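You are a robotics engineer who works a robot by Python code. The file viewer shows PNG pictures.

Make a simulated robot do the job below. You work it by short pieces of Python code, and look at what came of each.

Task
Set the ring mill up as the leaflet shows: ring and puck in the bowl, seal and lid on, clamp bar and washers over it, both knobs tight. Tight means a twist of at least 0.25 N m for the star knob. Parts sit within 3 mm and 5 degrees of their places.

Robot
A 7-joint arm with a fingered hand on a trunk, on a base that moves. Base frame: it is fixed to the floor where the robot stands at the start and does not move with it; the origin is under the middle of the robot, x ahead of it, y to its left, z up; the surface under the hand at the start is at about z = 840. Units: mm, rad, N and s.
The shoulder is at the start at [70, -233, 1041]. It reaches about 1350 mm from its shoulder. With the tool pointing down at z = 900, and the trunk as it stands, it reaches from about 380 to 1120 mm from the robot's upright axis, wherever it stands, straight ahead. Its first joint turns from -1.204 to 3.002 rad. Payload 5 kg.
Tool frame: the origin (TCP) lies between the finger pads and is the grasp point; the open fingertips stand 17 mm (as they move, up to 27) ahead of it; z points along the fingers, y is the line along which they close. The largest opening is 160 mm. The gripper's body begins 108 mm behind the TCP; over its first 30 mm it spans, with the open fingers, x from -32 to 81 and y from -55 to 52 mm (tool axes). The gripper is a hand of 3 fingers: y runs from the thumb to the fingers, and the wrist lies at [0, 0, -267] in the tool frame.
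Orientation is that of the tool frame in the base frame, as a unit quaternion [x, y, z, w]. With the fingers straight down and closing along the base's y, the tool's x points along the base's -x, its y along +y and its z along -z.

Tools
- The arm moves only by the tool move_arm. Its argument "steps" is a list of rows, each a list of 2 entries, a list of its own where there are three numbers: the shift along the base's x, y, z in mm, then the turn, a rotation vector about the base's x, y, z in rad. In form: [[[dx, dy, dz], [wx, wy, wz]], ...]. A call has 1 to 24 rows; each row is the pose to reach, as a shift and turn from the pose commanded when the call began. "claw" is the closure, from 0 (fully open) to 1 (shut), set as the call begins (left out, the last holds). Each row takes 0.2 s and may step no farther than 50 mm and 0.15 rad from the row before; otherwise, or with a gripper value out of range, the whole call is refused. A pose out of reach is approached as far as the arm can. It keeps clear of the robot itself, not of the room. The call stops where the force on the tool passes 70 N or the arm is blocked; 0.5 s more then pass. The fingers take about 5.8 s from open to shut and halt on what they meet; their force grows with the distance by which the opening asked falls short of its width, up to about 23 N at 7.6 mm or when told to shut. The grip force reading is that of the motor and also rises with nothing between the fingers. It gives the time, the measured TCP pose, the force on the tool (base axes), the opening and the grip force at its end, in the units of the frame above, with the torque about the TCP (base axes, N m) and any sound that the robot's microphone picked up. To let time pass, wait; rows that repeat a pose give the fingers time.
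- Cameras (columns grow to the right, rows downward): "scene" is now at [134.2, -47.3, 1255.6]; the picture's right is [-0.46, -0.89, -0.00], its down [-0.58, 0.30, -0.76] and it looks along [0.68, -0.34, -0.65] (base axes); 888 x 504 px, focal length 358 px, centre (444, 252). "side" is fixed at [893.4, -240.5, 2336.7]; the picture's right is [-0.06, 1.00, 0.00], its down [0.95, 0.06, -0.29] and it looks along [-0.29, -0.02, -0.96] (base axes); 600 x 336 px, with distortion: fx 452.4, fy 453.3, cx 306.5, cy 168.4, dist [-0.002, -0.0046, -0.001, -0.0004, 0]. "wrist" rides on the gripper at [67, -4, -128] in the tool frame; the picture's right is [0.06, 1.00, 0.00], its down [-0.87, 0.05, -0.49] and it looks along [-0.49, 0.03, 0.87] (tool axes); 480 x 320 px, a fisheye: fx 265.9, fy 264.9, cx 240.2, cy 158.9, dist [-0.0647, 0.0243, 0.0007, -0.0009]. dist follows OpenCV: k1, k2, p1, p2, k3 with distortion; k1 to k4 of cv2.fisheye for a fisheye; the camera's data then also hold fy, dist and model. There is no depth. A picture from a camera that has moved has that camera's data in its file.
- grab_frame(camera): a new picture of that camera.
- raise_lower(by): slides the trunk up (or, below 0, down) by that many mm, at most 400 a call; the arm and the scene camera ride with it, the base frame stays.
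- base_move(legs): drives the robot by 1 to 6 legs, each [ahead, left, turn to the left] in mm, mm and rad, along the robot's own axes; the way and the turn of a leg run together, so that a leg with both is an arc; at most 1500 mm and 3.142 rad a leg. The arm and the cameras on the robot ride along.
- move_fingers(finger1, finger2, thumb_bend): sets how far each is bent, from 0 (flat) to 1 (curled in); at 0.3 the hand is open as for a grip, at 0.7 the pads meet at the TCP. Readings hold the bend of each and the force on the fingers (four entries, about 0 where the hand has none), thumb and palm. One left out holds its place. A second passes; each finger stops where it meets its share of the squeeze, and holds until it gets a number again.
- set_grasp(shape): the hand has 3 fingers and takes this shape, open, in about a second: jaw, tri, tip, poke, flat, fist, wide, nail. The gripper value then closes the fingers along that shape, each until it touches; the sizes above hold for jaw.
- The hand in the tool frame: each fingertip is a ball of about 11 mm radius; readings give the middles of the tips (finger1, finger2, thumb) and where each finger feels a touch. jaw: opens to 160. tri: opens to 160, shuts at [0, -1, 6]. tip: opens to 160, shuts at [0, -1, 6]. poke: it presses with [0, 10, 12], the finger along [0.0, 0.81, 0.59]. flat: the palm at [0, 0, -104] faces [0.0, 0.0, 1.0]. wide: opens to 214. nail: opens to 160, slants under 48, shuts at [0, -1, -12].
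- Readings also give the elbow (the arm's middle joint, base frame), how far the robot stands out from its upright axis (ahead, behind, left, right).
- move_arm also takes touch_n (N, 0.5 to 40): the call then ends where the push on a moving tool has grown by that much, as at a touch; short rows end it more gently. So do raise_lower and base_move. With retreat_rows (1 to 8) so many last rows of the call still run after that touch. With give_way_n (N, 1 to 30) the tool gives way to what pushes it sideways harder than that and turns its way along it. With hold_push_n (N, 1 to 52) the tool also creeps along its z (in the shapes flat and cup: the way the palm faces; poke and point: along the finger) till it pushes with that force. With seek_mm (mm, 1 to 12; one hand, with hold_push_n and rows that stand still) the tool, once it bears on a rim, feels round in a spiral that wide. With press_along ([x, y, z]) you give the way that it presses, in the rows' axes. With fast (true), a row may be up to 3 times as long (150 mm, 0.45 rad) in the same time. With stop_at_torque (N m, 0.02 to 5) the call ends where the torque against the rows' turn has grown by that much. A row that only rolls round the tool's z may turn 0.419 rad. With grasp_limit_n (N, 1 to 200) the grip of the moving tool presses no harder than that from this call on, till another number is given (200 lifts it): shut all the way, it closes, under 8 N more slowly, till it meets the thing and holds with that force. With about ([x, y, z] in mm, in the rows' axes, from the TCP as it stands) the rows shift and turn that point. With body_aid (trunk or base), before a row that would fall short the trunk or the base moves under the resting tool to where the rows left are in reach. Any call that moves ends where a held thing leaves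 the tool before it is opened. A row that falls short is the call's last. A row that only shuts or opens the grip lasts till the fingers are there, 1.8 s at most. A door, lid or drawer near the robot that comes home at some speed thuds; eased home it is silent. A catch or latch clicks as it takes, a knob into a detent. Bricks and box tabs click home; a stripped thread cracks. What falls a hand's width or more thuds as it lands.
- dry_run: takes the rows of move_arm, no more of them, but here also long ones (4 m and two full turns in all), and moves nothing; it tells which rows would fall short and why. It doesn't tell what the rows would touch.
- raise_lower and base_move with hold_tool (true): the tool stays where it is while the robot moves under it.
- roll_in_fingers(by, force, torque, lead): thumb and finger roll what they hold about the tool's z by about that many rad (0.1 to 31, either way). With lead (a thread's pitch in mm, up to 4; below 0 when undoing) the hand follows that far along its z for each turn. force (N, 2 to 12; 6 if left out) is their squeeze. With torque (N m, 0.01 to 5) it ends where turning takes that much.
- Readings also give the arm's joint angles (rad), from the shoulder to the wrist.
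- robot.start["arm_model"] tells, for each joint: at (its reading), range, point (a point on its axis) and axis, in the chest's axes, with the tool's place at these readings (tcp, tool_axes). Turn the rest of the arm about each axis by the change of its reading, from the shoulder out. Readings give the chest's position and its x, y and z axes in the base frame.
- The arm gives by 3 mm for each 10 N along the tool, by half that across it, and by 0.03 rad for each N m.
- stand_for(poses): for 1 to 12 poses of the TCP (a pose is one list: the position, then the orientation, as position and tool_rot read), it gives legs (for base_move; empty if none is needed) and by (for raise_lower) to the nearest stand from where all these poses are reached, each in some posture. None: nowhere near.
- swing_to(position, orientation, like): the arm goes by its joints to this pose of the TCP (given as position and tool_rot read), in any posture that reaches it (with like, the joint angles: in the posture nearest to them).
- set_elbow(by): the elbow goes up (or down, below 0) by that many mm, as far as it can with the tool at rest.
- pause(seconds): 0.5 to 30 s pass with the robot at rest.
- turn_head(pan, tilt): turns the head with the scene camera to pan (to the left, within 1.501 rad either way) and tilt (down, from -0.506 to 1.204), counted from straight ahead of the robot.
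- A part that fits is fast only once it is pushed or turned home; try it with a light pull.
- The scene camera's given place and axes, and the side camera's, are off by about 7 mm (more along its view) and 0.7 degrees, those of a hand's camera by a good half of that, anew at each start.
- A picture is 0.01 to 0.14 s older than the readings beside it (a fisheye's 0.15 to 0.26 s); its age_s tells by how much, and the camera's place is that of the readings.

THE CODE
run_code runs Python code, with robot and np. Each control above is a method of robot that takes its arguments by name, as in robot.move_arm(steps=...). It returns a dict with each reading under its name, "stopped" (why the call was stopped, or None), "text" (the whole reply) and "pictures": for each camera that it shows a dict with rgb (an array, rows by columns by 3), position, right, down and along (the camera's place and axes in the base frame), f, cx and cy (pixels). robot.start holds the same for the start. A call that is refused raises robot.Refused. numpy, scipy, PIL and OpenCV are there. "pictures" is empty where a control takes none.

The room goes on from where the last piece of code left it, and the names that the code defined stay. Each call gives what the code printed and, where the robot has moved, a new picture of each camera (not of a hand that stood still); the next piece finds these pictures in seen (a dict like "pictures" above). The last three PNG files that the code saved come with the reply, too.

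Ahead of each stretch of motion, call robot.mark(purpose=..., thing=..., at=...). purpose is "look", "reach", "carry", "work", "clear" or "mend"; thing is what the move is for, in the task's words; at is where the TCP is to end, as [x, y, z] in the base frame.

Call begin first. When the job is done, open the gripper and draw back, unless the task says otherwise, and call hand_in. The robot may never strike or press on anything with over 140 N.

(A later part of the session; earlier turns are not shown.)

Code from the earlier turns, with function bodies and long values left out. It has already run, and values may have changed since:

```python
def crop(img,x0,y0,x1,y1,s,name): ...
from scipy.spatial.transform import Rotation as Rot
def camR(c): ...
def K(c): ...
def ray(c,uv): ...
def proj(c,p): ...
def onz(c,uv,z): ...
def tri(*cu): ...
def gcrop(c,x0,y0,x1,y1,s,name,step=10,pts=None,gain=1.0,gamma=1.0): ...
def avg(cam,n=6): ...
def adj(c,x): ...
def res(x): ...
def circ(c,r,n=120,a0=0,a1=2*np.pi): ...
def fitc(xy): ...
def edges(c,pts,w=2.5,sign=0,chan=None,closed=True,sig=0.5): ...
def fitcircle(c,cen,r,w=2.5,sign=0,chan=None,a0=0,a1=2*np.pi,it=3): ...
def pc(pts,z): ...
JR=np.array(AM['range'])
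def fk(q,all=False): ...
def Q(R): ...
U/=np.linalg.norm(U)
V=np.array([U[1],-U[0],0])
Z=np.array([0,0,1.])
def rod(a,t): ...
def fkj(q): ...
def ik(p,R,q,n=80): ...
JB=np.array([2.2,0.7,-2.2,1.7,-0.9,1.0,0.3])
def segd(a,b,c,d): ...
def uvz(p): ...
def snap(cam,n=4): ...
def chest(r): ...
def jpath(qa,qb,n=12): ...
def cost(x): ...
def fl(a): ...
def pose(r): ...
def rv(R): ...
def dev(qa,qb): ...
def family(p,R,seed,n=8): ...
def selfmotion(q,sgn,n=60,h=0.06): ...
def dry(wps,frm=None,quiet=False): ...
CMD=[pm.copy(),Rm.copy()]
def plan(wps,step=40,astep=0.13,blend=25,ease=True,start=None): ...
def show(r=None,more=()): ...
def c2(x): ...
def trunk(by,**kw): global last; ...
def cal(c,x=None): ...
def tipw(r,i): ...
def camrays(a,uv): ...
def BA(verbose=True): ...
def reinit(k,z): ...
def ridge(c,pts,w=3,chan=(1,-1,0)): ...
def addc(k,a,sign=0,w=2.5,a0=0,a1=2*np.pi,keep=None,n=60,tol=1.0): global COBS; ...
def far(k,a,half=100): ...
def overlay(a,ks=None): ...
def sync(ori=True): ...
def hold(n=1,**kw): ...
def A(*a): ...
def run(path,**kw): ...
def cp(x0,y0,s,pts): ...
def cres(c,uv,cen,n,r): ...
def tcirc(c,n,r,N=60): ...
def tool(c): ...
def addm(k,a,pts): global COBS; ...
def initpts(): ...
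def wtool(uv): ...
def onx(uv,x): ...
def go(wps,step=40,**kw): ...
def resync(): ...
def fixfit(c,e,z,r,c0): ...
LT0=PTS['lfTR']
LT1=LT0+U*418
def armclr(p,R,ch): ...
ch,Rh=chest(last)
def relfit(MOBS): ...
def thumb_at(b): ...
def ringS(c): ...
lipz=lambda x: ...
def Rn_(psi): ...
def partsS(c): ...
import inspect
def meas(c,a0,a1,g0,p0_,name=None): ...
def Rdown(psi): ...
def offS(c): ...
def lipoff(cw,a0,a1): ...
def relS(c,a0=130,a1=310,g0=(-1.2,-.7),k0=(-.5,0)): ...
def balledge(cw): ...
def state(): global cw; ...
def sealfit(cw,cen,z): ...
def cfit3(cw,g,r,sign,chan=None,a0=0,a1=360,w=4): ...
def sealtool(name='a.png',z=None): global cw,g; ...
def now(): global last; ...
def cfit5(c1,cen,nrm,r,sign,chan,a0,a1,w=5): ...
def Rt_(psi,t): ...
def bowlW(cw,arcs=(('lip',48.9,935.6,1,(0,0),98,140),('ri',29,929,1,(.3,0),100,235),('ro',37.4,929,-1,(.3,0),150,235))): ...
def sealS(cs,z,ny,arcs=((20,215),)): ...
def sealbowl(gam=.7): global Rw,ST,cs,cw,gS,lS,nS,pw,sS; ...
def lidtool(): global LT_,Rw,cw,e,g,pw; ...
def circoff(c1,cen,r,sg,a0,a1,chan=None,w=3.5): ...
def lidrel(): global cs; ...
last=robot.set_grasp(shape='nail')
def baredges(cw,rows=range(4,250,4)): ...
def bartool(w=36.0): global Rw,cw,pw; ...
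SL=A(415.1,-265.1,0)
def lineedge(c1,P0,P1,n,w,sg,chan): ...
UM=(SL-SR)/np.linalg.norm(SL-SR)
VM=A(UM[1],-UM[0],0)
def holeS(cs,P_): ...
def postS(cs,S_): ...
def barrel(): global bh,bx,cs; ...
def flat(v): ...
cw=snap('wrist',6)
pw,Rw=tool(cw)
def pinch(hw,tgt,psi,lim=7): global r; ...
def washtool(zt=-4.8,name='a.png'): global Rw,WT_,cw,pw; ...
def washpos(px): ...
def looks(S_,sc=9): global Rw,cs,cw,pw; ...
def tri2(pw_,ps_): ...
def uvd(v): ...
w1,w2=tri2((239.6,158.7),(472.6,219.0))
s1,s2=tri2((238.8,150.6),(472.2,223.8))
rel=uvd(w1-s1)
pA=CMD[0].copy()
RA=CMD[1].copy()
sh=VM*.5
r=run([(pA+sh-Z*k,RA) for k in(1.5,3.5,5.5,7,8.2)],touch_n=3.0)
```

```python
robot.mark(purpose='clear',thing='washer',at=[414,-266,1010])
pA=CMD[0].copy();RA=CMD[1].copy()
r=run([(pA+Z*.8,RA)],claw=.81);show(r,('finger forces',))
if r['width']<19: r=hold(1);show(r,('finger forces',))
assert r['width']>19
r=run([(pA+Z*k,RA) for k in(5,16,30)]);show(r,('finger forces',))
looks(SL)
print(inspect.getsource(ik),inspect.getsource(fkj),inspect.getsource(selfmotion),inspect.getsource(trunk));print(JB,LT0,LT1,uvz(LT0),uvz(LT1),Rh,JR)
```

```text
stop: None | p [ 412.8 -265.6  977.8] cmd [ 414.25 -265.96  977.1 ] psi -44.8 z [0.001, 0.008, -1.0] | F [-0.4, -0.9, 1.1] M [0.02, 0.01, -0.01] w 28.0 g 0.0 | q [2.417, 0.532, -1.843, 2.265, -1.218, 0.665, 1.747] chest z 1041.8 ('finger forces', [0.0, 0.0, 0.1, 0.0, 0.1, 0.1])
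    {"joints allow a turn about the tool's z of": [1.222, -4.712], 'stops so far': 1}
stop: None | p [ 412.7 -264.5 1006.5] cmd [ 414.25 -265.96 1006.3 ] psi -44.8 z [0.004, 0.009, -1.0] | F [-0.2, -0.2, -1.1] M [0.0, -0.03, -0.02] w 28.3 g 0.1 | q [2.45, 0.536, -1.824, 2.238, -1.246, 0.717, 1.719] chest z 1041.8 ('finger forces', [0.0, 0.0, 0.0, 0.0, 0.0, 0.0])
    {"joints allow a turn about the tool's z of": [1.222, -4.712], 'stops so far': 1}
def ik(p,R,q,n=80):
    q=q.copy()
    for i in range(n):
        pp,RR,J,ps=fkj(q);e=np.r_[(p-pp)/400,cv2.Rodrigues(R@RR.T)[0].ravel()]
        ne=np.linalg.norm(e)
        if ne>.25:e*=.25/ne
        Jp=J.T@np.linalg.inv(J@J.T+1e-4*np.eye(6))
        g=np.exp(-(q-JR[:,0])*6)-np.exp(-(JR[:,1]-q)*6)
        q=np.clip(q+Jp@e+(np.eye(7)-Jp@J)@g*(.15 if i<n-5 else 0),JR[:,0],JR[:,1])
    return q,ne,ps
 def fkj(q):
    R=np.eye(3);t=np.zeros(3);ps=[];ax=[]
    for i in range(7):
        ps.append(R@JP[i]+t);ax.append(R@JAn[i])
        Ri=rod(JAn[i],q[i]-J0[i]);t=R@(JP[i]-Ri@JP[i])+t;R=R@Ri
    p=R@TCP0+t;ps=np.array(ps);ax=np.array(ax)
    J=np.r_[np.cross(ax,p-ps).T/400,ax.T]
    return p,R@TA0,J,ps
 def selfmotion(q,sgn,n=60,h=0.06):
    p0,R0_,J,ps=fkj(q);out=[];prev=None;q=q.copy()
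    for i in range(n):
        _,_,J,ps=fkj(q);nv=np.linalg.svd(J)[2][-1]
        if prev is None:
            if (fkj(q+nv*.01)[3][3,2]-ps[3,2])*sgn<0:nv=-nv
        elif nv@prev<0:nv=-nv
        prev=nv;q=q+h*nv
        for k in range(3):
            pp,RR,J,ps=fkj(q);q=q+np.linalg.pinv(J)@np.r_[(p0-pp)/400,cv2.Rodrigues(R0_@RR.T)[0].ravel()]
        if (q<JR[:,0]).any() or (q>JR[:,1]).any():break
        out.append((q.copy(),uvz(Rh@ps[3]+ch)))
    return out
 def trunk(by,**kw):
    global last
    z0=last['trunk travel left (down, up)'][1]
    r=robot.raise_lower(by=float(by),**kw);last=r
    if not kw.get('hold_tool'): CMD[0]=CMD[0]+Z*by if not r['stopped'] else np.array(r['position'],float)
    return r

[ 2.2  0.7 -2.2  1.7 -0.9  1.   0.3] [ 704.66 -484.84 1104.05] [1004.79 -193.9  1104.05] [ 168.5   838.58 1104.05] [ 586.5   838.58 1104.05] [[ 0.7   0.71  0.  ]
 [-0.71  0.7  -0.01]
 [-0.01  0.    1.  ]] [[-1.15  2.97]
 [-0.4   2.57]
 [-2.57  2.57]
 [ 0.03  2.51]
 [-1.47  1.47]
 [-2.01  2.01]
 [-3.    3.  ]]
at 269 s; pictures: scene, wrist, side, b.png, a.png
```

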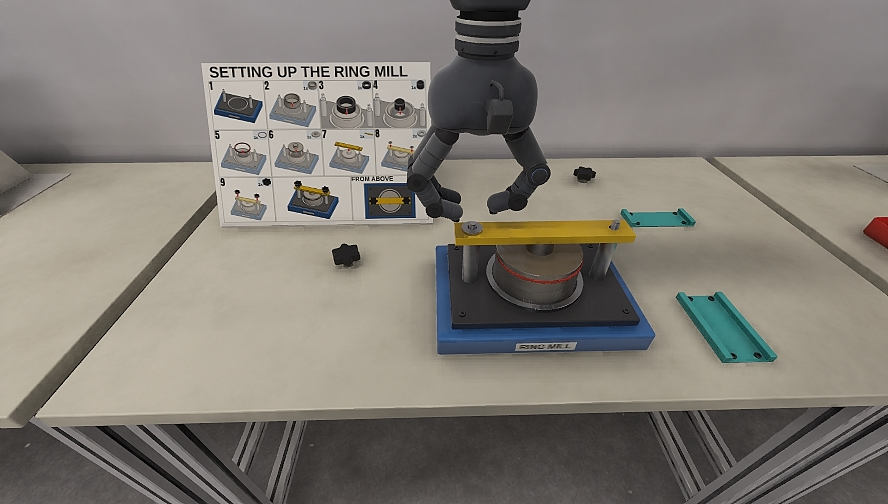

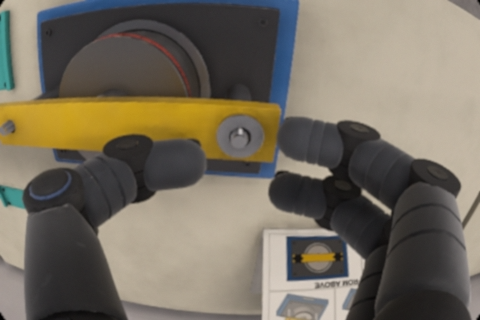

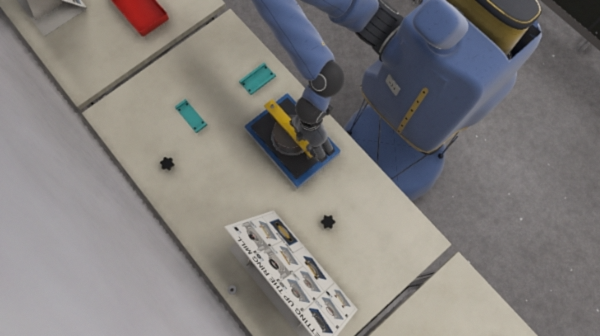

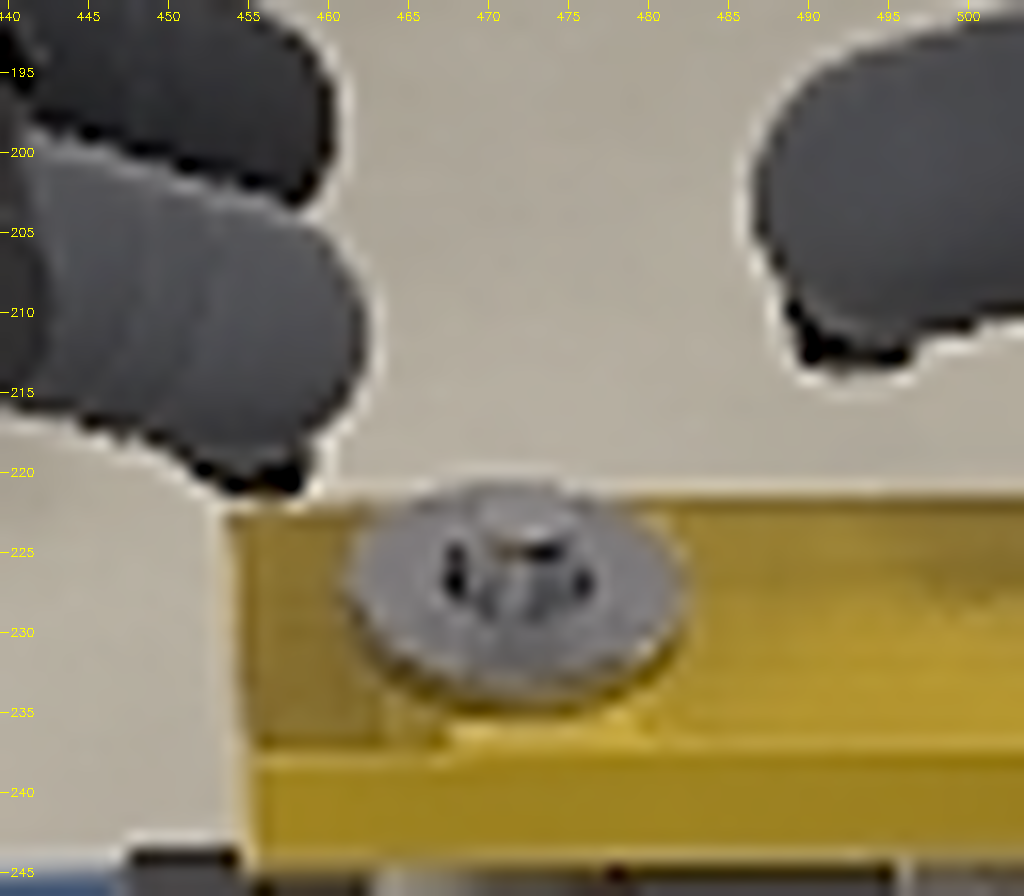

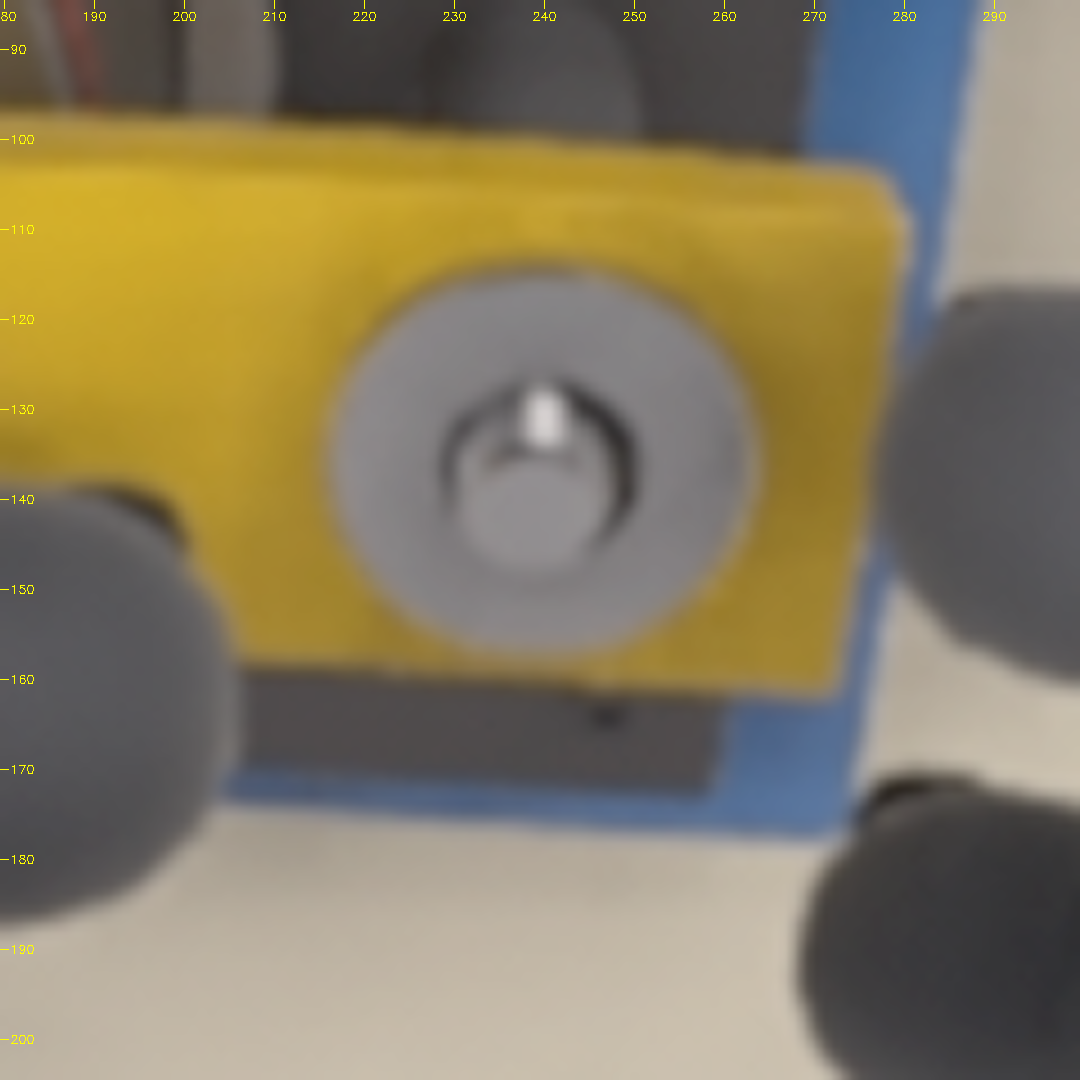

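```python
W2=A(864.1,-487,0);print(uvz(W2));ch0=np.array(last['chest position'],float);print(uvz(ch0),last['stands out'])
Rw2=Rdown(-45.9)
for fw in(0,60):
  for up in(0,150,250,350,420):
    ch=ch0+Z*up+V*fw
    q,e_,ps=ik(Rh.T@(W2+Z*839-ch),Rh.T@Rw2,JB,80)
    if e_>.003:print(fw,up,'no',e_);continue
    fam=[a[0] for a in selfmotion(q,-1,30,.1)][::-1]+[q]+[a[0] for a in selfmotion(q,1,30,.1)]
    out=[]
    for qq in [q]+fam[::max(1,len(fam)//6)]:
        w=fkj(qq)[3]@Rh.T+ch;out.append((round(min(segd(w[3],w[4],LT0,LT1),segd(w[4],w[5],LT0,LT1))),uvz(w[3]).round().astype(int).tolist()))
    print(fw,up,np.round(q,2),out)
```

```text
[281.48 951.11   0.  ]
[ 166.99  -34.78 1041.8 ] [574.0, 280.0, 280.0, 579.0]
0 0 [ 1.97 -0.19 -2.38  0.76 -1.21  0.9   0.96] [(69, [78, 548, 1228]), (74, [83, 558, 1194]), (73, [81, 556, 1202]), (72, [80, 554, 1211]), (70, [79, 551, 1219]), (69, [78, 548, 1228]), (67, [78, 546, 1236]), (65, [78, 543, 1244]), (64, [78, 539, 1251]), (62, [79, 536, 1258]), (60, [80, 533, 1265])]
0 150 [ 1.79 -0.15 -2.27  0.76 -1.18  0.67  0.99] [(92, [59, 577, 1285]), (100, [59, 584, 1227]), (99, [58, 583, 1242]), (97, [57, 582, 1259]), (94, [58, 579, 1276]), (90, [61, 576, 1293]), (85, [64, 571, 1310]), (80, [69, 567, 1325])]
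0 250 [ 1.65 -0.16 -2.24  0.67 -1.16  0.57  0.95] [(101, [68, 583, 1308]), (109, [79, 579, 1247]), (109, [75, 580, 1257]), (108, [71, 582, 1270]), (107, [69, 583, 1284]), (103, [67, 583, 1300]), (98, [68, 583, 1317]), (93, [70, 581, 1333]), (87, [74, 579, 1349])]
0 350 [ 1.49 -0.23 -2.29  0.49 -1.11  0.56  0.89] [(102, [100, 570, 1324]), (91, [177, 527, 1257]), (100, [162, 538, 1272]), (106, [139, 551, 1286]), (107, [116, 562, 1301]), (104, [104, 568, 1316]), (99, [97, 572, 1332]), (94, [94, 575, 1348]), (89, [93, 576, 1363])]
0 420 [ 1.39 -0.3  -2.54  0.36 -0.94  0.73  1.01] [(90, [130, 549, 1336]), (87, [148, 535, 1311]), (89, [138, 543, 1324]), (90, [130, 549, 1336]), (89, [124, 554, 1346])]
60 0 [ 2.05 -0.07 -2.25  1.08 -1.15  0.75  1.15] [(85, [13, 602, 1277]), (92, [-6, 626, 1223]), (90, [1, 617, 1246]), (87, [9, 607, 1267]), (82, [18, 597, 1286]), (77, [28, 586, 1303]), (73, [39, 576, 1318]), (69, [51, 566, 1331])]
60 150 [ 1.85 -0.04 -2.19  1.07 -1.12  0.54  1.16] [(100, [0, 639, 1325]), (107, [-25, 655, 1239]), (109, [-21, 652, 1264]), (106, [-14, 648, 1289]), (102, [-5, 642, 1313]), (97, [5, 636, 1336]), (92, [18, 628, 1357]), (88, [31, 620, 1375]), (84, [46, 611, 1391])]
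60 250 [ 1.71 -0.04 -2.16  1.01 -1.12  0.42  1.13] [(105, [2, 652, 1347]), (113, [-21, 655, 1251]), (112, [-18, 656, 1275]), (111, [-14, 656, 1299]), (108, [-7, 655, 1323]), (105, [2, 652, 1347]), (101, [13, 648, 1369]), (97, [26, 643, 1389]), (93, [41, 637, 1407])]
60 350 [ 1.56 -0.07 -2.13  0.89 -1.11  0.33  1.05] [(108, [16, 652, 1363]), (112, [1, 636, 1251]), (113, [-1, 643, 1279]), (113, [2, 648, 1310]), (111, [9, 651, 1341]), (107, [20, 652, 1373]), (102, [35, 650, 1403]), (96, [55, 645, 1429])]
60 420 [ 1.44 -0.1  -2.11  0.75 -1.1   0.28  0.97] [(110, [35, 642, 1371]), (21, [66, 545, 1149]), (58, [45, 580, 1197]), (91, [33, 602, 1237]), (113, [26, 619, 1276]), (113, [26, 633, 1320]), (110, [35, 642, 1371]), (100, [59, 644, 1424])]
at 269 s; pictures: none, as the robot has not moved
```

```python
def P(u,v,z): return U*u+V*v+Z*z
robot.mark(purpose='reach',thing='washer',at=[864.1,-487,839])
resync();path=plan([(P(75,560,1035),Rw2),(P(35,680,1000),Rw2),(P(25,800,950),Rw2)],step=40,blend=25)
assert dry(path).startswith('every')
r=run(path);show(r,('elbow',))
r=trunk(220,hold_tool=True);show(r,('elbow',))
resync();Rw2l=Rot.from_rotvec(U*np.radians(-1.0)).as_matrix()@Rt_(-45.9,-.8);print('lean',uvz(Rw2l@A(0,0,-267)))
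path=plan([(P(30,925,905),Rw2),(P(120,934,890),Rw2),(P(200,934,882),Rw2)],step=30,blend=20)
ok=dry(path+[(P(281,934,875),Rw2),(W2+Z*850,Rw2),(W2+Z*835,Rw2)])
```

```text
every row is in reach
stop: None | p [ 576.1 -557.8  949.4] cmd [ 574.77 -557.02  950.  ] psi -45.9 z [0.002, 0.004, -1.0] | F [-0.3, -0.1, -0.4] M [-0.01, 0.02, -0.01] w 28.3 g 0.2 | q [2.302, 0.379, -2.243, 1.548, -1.236, 0.675, 1.065] chest z 1041.7 ('elbow', [139.7, -485.4, 1380.9])
    {"joints allow a turn about the tool's z of": [1.92, -4.189], 'stops so far': 1}
stop: None | p [ 576.4 -557.1  948.9] cmd [ 574.77 -557.02  950.  ] psi -45.9 z [0.001, 0.002, -1.0] | F [-0.2, 0.4, -0.4] M [-0.01, 0.0, 0.01] w 28.3 g 0.0 | q [2.063, 0.412, -2.278, 1.639, -1.047, 0.41, 1.189] chest z 1258.6 ('elbow', [171.9, -545.9, 1486.2])
    {'stops so far': 1}
lean [ -3.73  -4.66 266.93]
every row is in reach
at 276 s; pictures: scene, wrist, side
```

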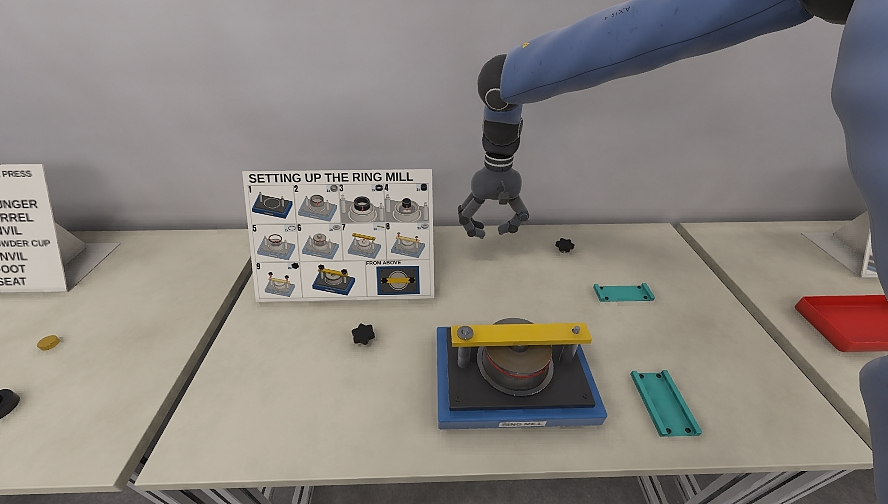

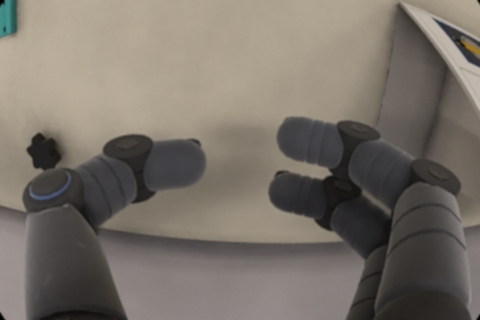

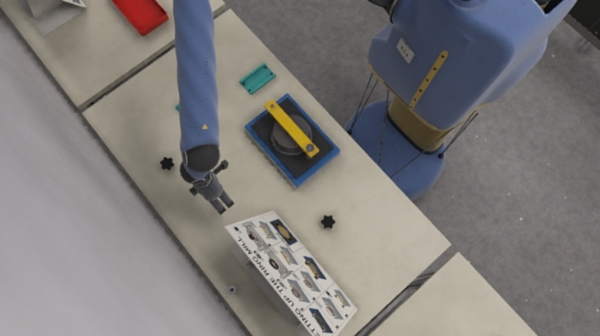

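```python
CW_k2=snap('wrist',6);CS_hi=snap('scene',8)
r=go([(P(30,925,910),Rw2),(P(125,933,895),Rw2)],step=30,blend=20);show(r,('elbow',))
def clr(r):
    cp_,Rc=np.array(r['chest position'],float),np.array(r['chest axes']).T
    w=fkj(np.array(r['joint angles']))[3]@Rc.T+cp_
    return round(min(segd(w[3],w[4],LT0,LT1),segd(w[4],w[5],LT0,LT1))),uvz(w[3]).round(),uvz(w[5]).round()
print(clr(r))
cw=snap('wrist',5);gcrop(cw,0,0,480,320,2.5,'a.png',step=20,gamma=.8)
c3=snap('side',6);gcrop(c3,160,170,300,320,7,'b.png',gamma=.8)
```

```text
stop: None | p [ 739.2 -582.8  896.4] cmd [ 739.14 -582.91  895.  ] psi -45.9 z [0.001, 0.002, -1.0] | F [-0.5, 0.3, 0.5] M [-0.01, 0.03, -0.02] w 28.3 g 0.0 | q [1.834, 0.154, -2.19, 1.11, -1.152, 0.48, 0.99] chest z 1261.7 ('elbow', [322.3, -493.9, 1386.3])
    {"joints allow a turn about the tool's z of": [2.094, -4.189], 'stops so far': 1}
(117, array([-108.,  586., 1386.]), array([ 129.,  930., 1166.]))
at 278 s; pictures: scene, wrist, side, a.png, b.png
```

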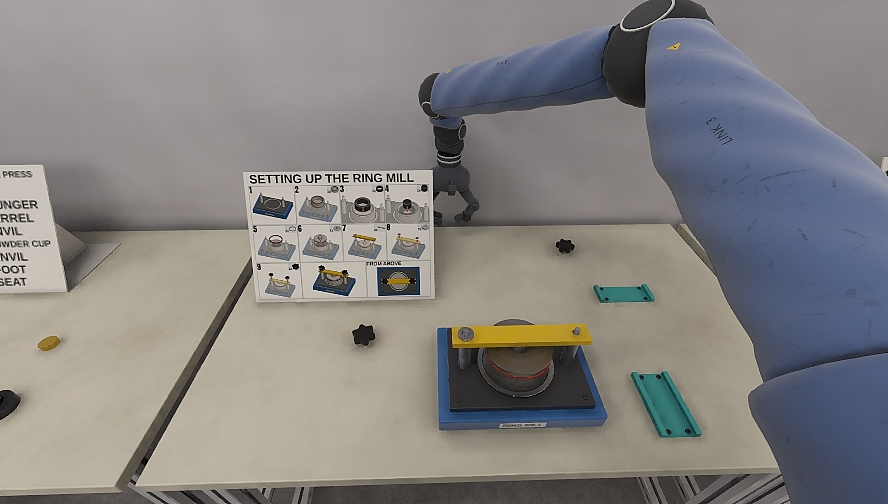

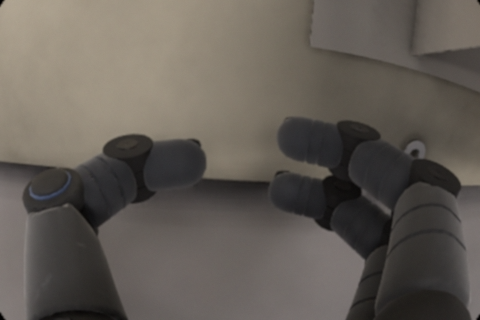

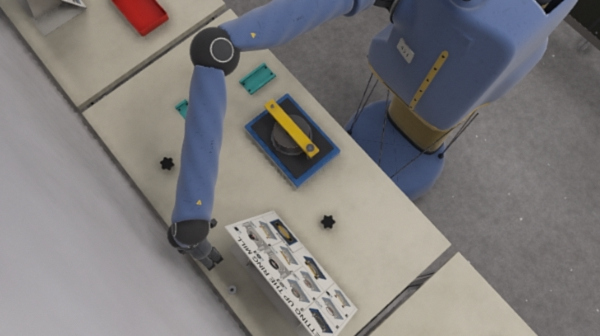

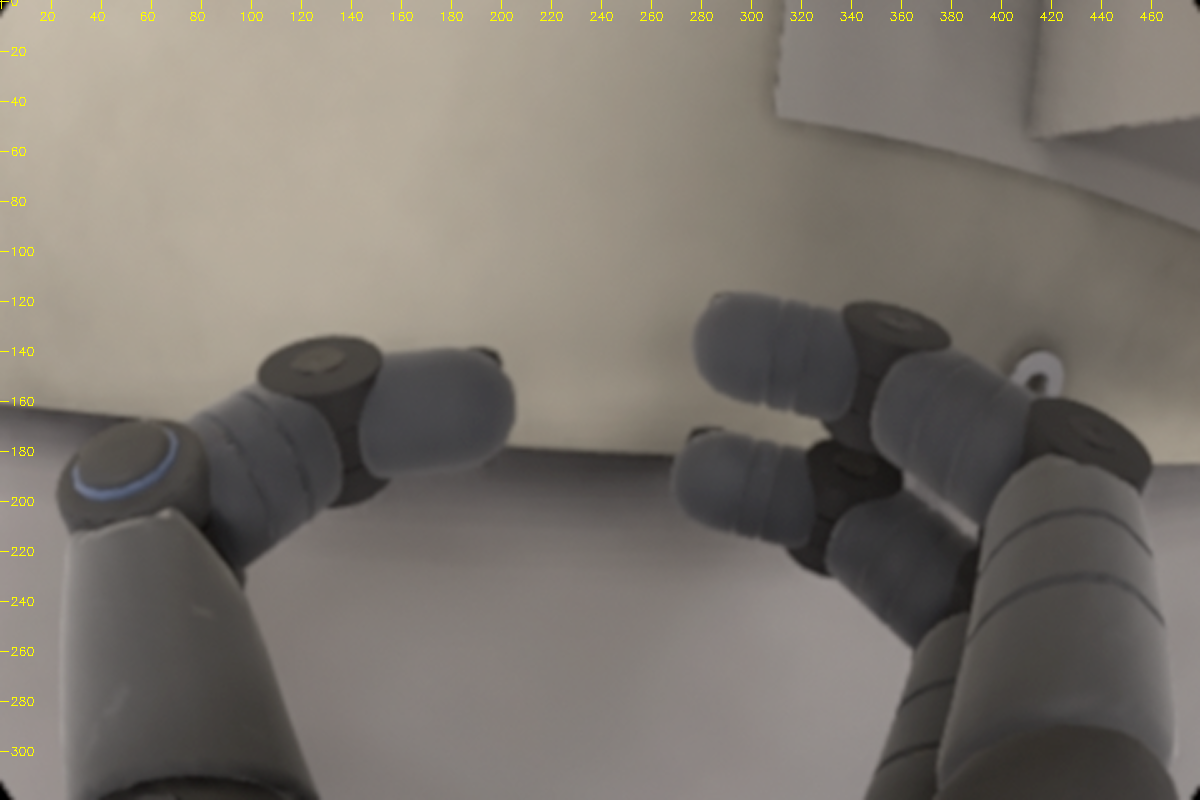

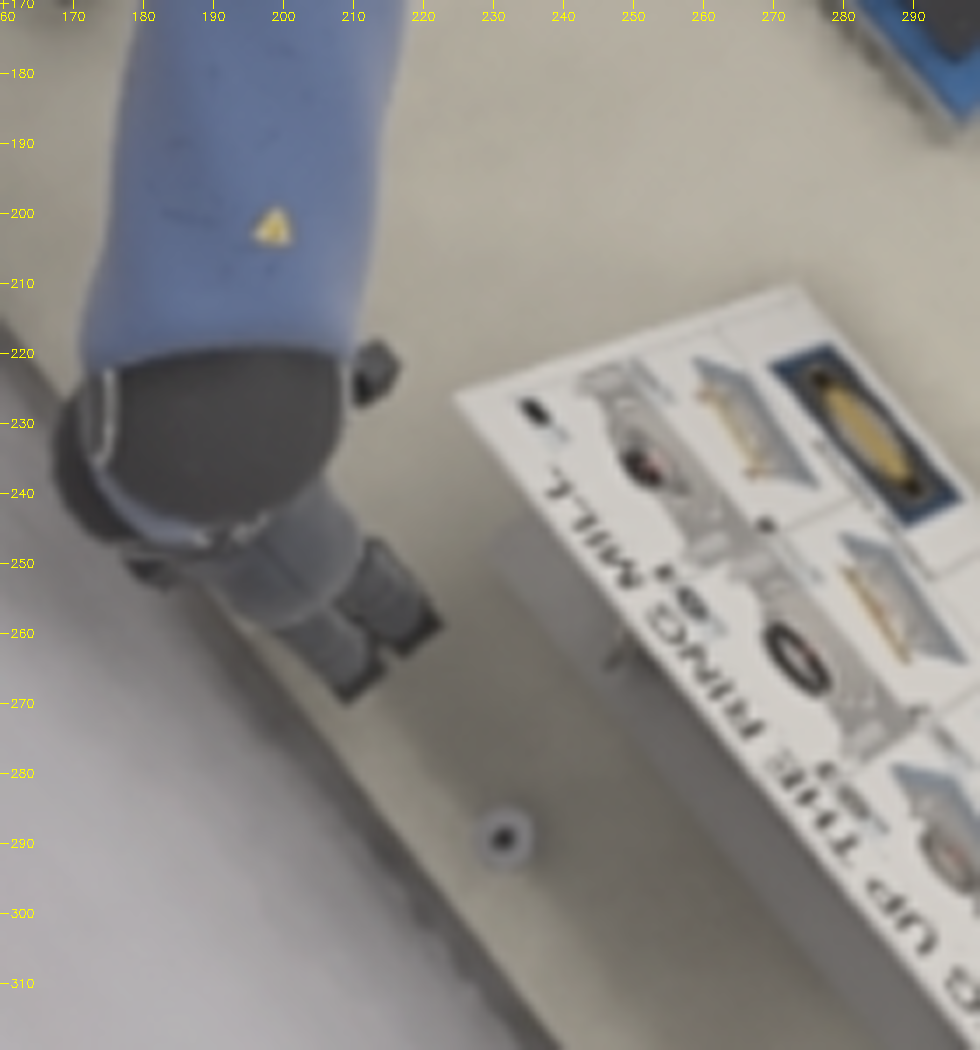

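```python
cc=cal(cw);b=uvz(onz(cc,[[413,55]],842));D_=ray(cc,np.array([[478.,46]])).ravel();t_=(b[0]-cc['position']@U)/(D_@U);t2=uvz(cc['position']+D_*t_);print(b,t2)
v1000=b[1]+(t2[1]-b[1])/(t2[2]-b[2])*(990-b[2]);print('gusset v at z=990',v1000,'washer',uvz(onz(cc,[[414.5,151.5]],843)))
assert v1000<830
r=go([(P(215,938,885),Rw2l)],step=25);show(r,('elbow',));print(clr(r))
assert clr(r)[0]>85
r=go([(P(262,940,878),Rw2l)],step=14);show(r,('elbow',));print(clr(r))
c3=snap('side',6);gcrop(c3,160,180,300,330,7,'b.png',gamma=.8)
cw=snap('wrist',6);pw,Rw=tool(cw);cc=cal(cw)
h,hr,er,e=fitcircle(cc,W2+Z*843.3,14,4,0);print(uvz(h),hr,er,Rw.T@(h-pw));uv=proj(cc,[h])[0]
gcrop(cw,uv[0]-45,uv[1]-40,uv[0]+45,uv[1]+40,9,'a.png',pts=e,gamma=.7)
```

```text
[255.45 866.72 842.  ] [255.45 847.75 907.85]
gusset v at z=990 824.0761834414059 washer [283.8  948.08 843.  ]
stop: None | p [ 807.6 -525.4  884.2] cmd [ 807.24 -523.86  885.  ] psi -45.9 z [0.021, -0.002, -1.0] | F [0.6, -0.1, -0.9] M [-0.03, 0.02, 0.0] w 28.3 g 0.0 | q [1.799, 0.024, -2.183, 1.002, -1.138, 0.499, 1.037] chest z 1260.4 ('elbow', [382.3, -447.7, 1368.7])
    {"joints allow a turn about the tool's z of": [2.094, -4.363], 'stops so far': 1}
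(106, array([ -34.,  592., 1366.]), array([ 216.,  932., 1153.]))
stop: None | p [ 842.6 -492.   879. ] cmd [ 842.38 -492.58  878.  ] psi -45.9 z [0.021, -0.002, -1.0] | F [-0.9, -0.8, -0.4] M [0.02, 0.0, -0.04] w 28.3 g 0.1 | q [1.775, -0.054, -2.178, 0.916, -1.157, 0.517, 1.038] chest z 1260.4 ('elbow', [412.6, -415.1, 1354.3])
    {"joints allow a turn about the tool's z of": [2.094, -4.363], 'stops so far': 1}
(105, array([  10.,  590., 1352.]), array([ 263.,  933., 1149.]))
[282.87 952.91 843.3 ] 14.17908926577145 0.08872804602427298 [-13.28  19.32  37.28]
at 281 s; pictures: scene, wrist, side, b.png, a.png
```

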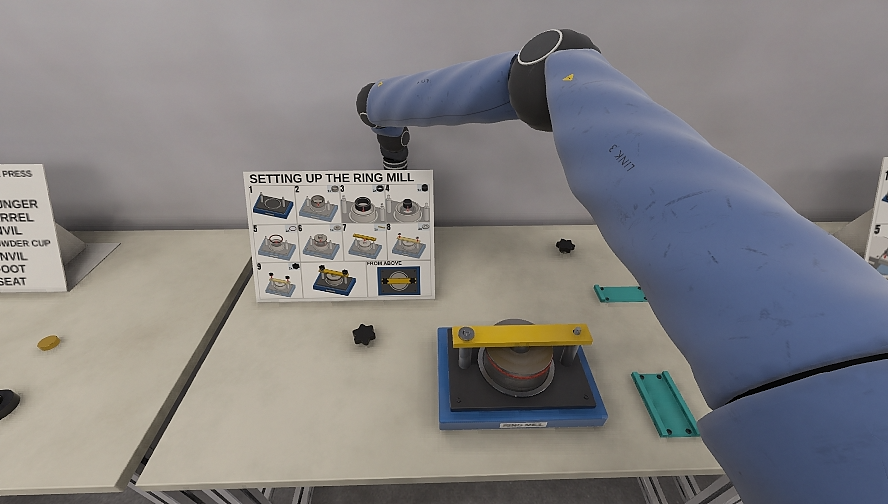

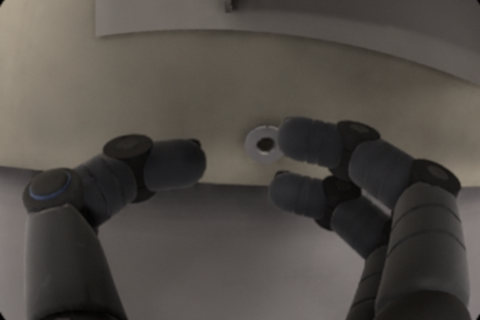

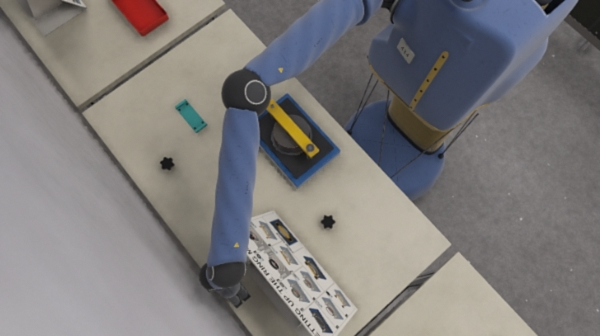

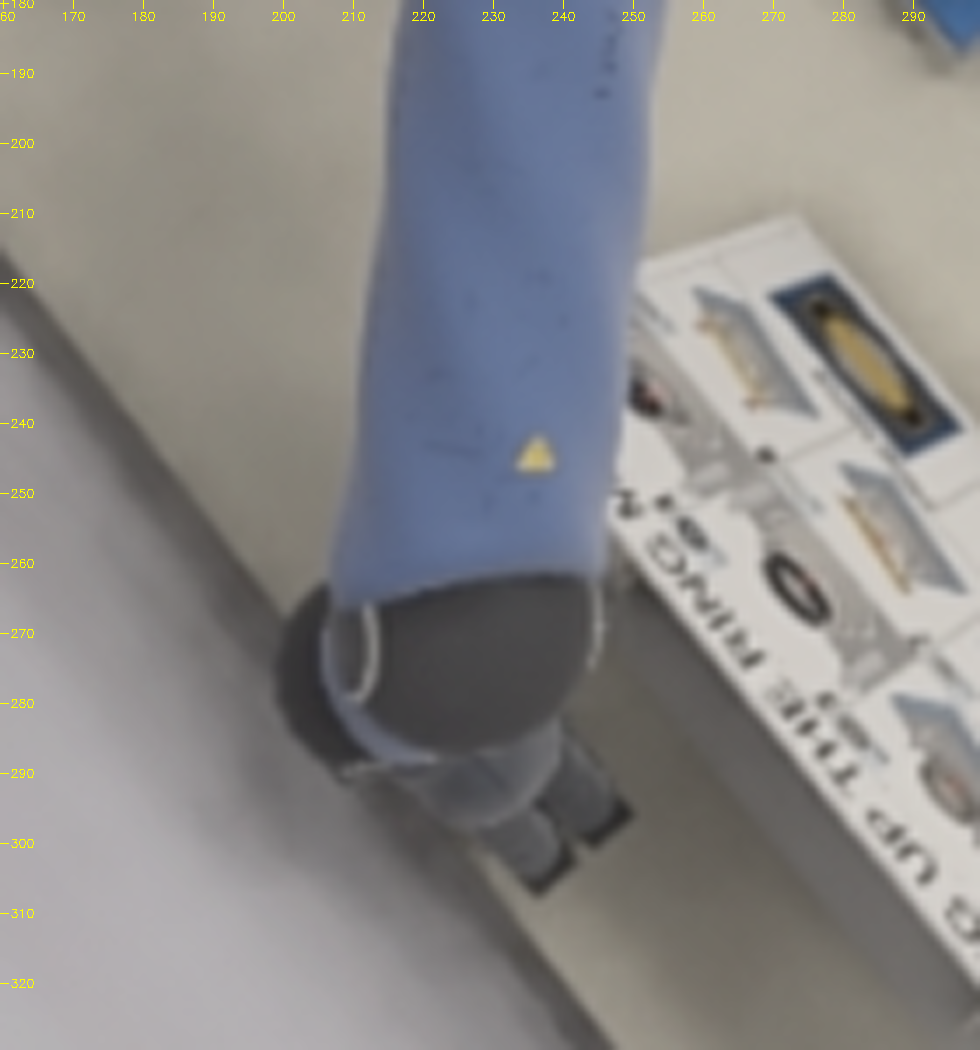

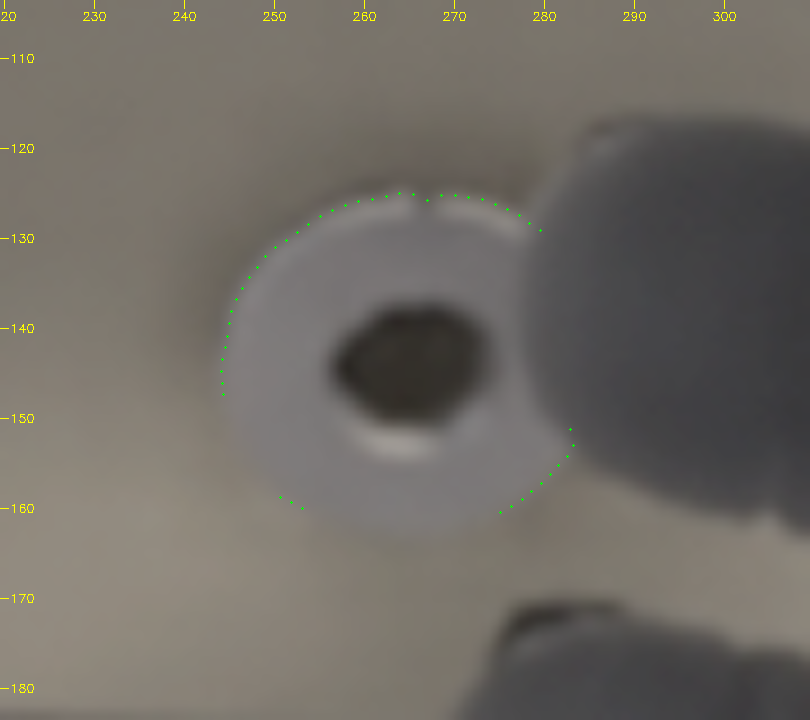

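```python
pA=CMD[0].copy();RA=Rot.from_rotvec(U*np.radians(-.4)).as_matrix()@Rt_(-45.9,-.8)
sh=flat(h-pw)-V*.6-U*.3;print(uvz(sh))
r=run(plan([(pA+sh-Z*26,RA)],step=5,ease=False),touch_n=3);show(r,('elbow',));print(clr(r))
cw=snap('wrist',6);pw,Rw=tool(cw);cc=cal(cw)
h,hr,er,e=fitcircle(cc,h,14,4,0);print(uvz(h),hr,er,Rw.T@(h-pw));uv=proj(cc,[h])[0]
gcrop(cw,uv[0]-45,uv[1]-40,uv[0]+45,uv[1]+40,9,'a.png',pts=e,gamma=.7)
```

```text
[19.44 13.32  0.  ]
stop: None | p [ 866.6 -489.5  853.1] cmd [ 865.61 -488.62  852.  ] psi -45.9 z [0.016, 0.006, -1.0] | F [0.6, -0.5, 0.6] M [0.02, -0.02, -0.02] w 28.3 g 0.2 | q [1.719, -0.129, -2.22, 0.77, -1.157, 0.571, 0.99] chest z 1260.4 ('elbow', [439.9, -388.2, 1319.0])
    {"joints allow a turn about the tool's z of": [2.269, -4.189], 'stops so far': 1}
(105, array([  51.,  588., 1319.]), array([ 282.,  949., 1122.]))
[279.61 952.32 843.3 ] 14.093087295340197 0.12463685810045533 [ 0.59 -1.43  9.06]
at 283 s; pictures: scene, wrist, side, a.png
```

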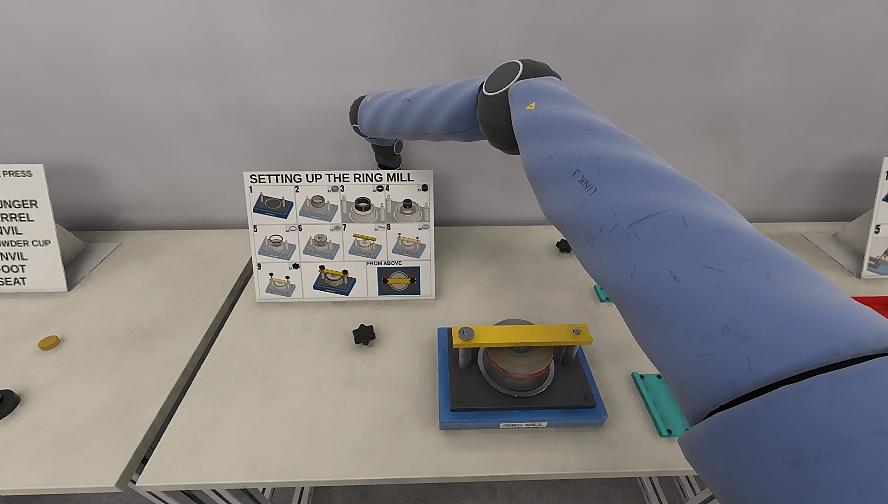

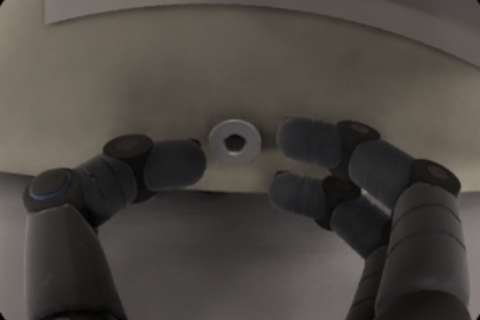

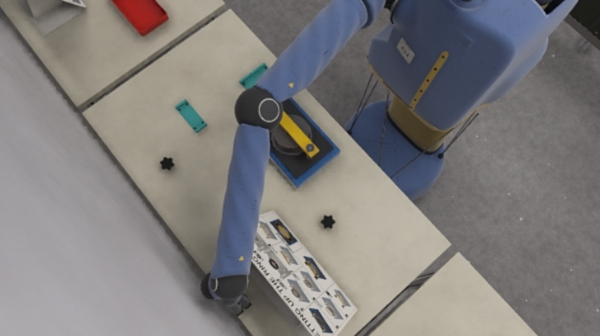

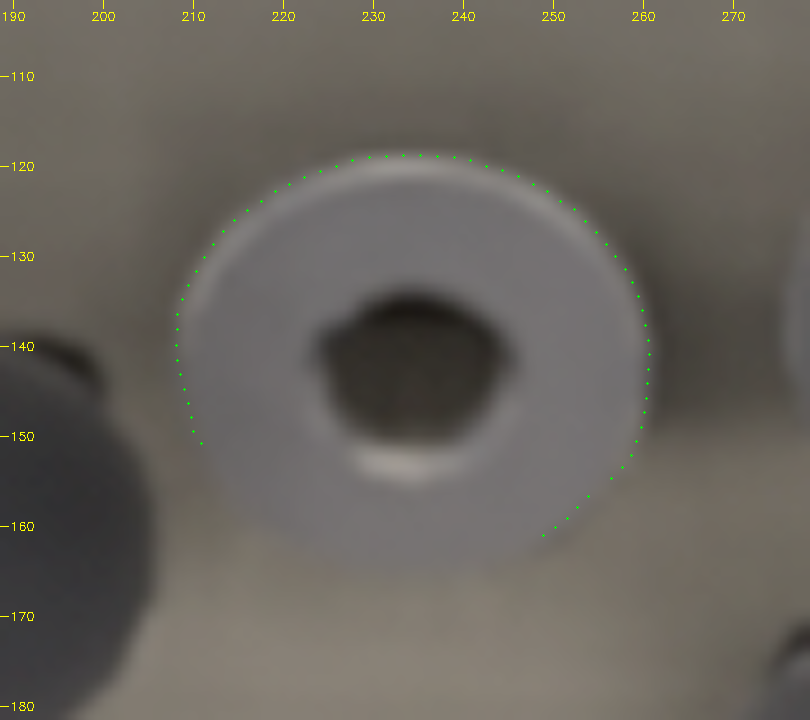

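```python
pA=CMD[0].copy();RA=CMD[1].copy();sh=-U*1.8-V*.5
r=run([(pA+sh*min(1,k/6)-Z*k,RA) for k in(4,8,11,12.8,14,15,16,17,18)],touch_n=3);show(r,('finger forces',))
assert r['stopped'] and abs(r['position'][2]-839)<2.8
r=hold(5,claw=1,grasp_limit_n=7,hold_push_n=3);show(r,('finger forces','fingertips'))
washtool()
if 13<r['width']<19 and min(r['finger forces'][:2])>1.5:
    robot.mark(purpose='carry',thing='washer',at=[278.7,-397.3,977])
    pA=CMD[0].copy();RA=CMD[1].copy()
    r=run([(pA+Z*k-V*max(0,k-9)*.4,RA) for k in(3,9,17,25)]);show(r,('finger forces','fingertips'));washtool(name='b.png')
```

```text
stop: stopped in row 9: the force on the tool changed by as much as was asked; the commanded pose now lies on the row's line, as far along as the tool got | p [ 865.6 -488.8  839.6] cmd [ 865.6 -488.8  839.6] psi -45.9 z [0.015, 0.005, -1.0] | F [0.5, 0.0, 1.7] M [0.02, 0.06, -0.02] w 30.2 g 0.0 | q [1.703, -0.127, -2.218, 0.766, -1.15, 0.559, 0.99] chest z 1260.4 ('finger forces', [0.0, 0.0, 0.1, 0.0, 1.5, 0.1])
    {'touch': [None, None, [-0.1, -26.8, -0.9]], "joints allow a turn about the tool's z of": [2.269, -4.189], 'stops so far': 1, 'stopped in row 9': "the force on the tool changed by as much as was asked; the commanded pose now lies on the row's line, as far along as the tool got"}
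stop: None | p [ 865.6 -489.   839.3] cmd [ 865.6 -489.   839.3] psi -45.9 z [0.016, 0.006, -1.0] | F [-1.0, 0.6, 2.6] M [0.0, -0.02, -0.02] w 16.4 g 7.0 | q [1.702, -0.127, -2.22, 0.763, -1.15, 0.559, 0.988] chest z 1260.4 ('finger forces', [4.7, 3.1, 0.0, 0.0, 6.5, 0.1]) ('fingertips', [[15.5, 18.7, -10.5], [-15.0, 18.7, -11.5], [0.0, -20.7, -13.8]])
    {'mean force': [-0.34, -0.32, 3.65], 'touch': [[9.3, 11.0, -1.9], [-8.4, 10.9, -2.4], [1.4, -13.1, -5.8]], "joints allow a turn about the tool's z of": [2.269, -4.189], 'stops so far': 1}
washer in tool [-0.02  2.31 -4.76] 0.17998464621691568
stop: None | p [ 860.  -485.1  861.8] cmd [ 861.15 -484.4   864.3 ] psi -45.9 z [0.016, 0.006, -1.0] | F [-0.5, -0.4, 0.2] M [-0.01, -0.02, 0.02] w 15.8 g 6.8 | q [1.737, -0.105, -2.189, 0.82, -1.169, 0.543, 1.004] chest z 1260.4 ('finger forces', [4.0, 3.4, 0.1, 0.1, 5.3, 0.1]) ('fingertips', [[15.5, 18.7, -10.5], [-15.0, 18.7, -11.5], [0.3, -21.5, -12.7]])
    {'touch': [[8.7, 11.2, -1.1], [-8.9, 11.3, -1.7], [0.0, -13.4, -2.4]], "joints allow a turn about the tool's z of": [2.269, -4.363], 'stops so far': 1}
washer in tool [ 0.03  2.36 -4.76] 0.04528539212515703
at 290 s; pictures: scene, wrist, side, a.png, b.png
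```

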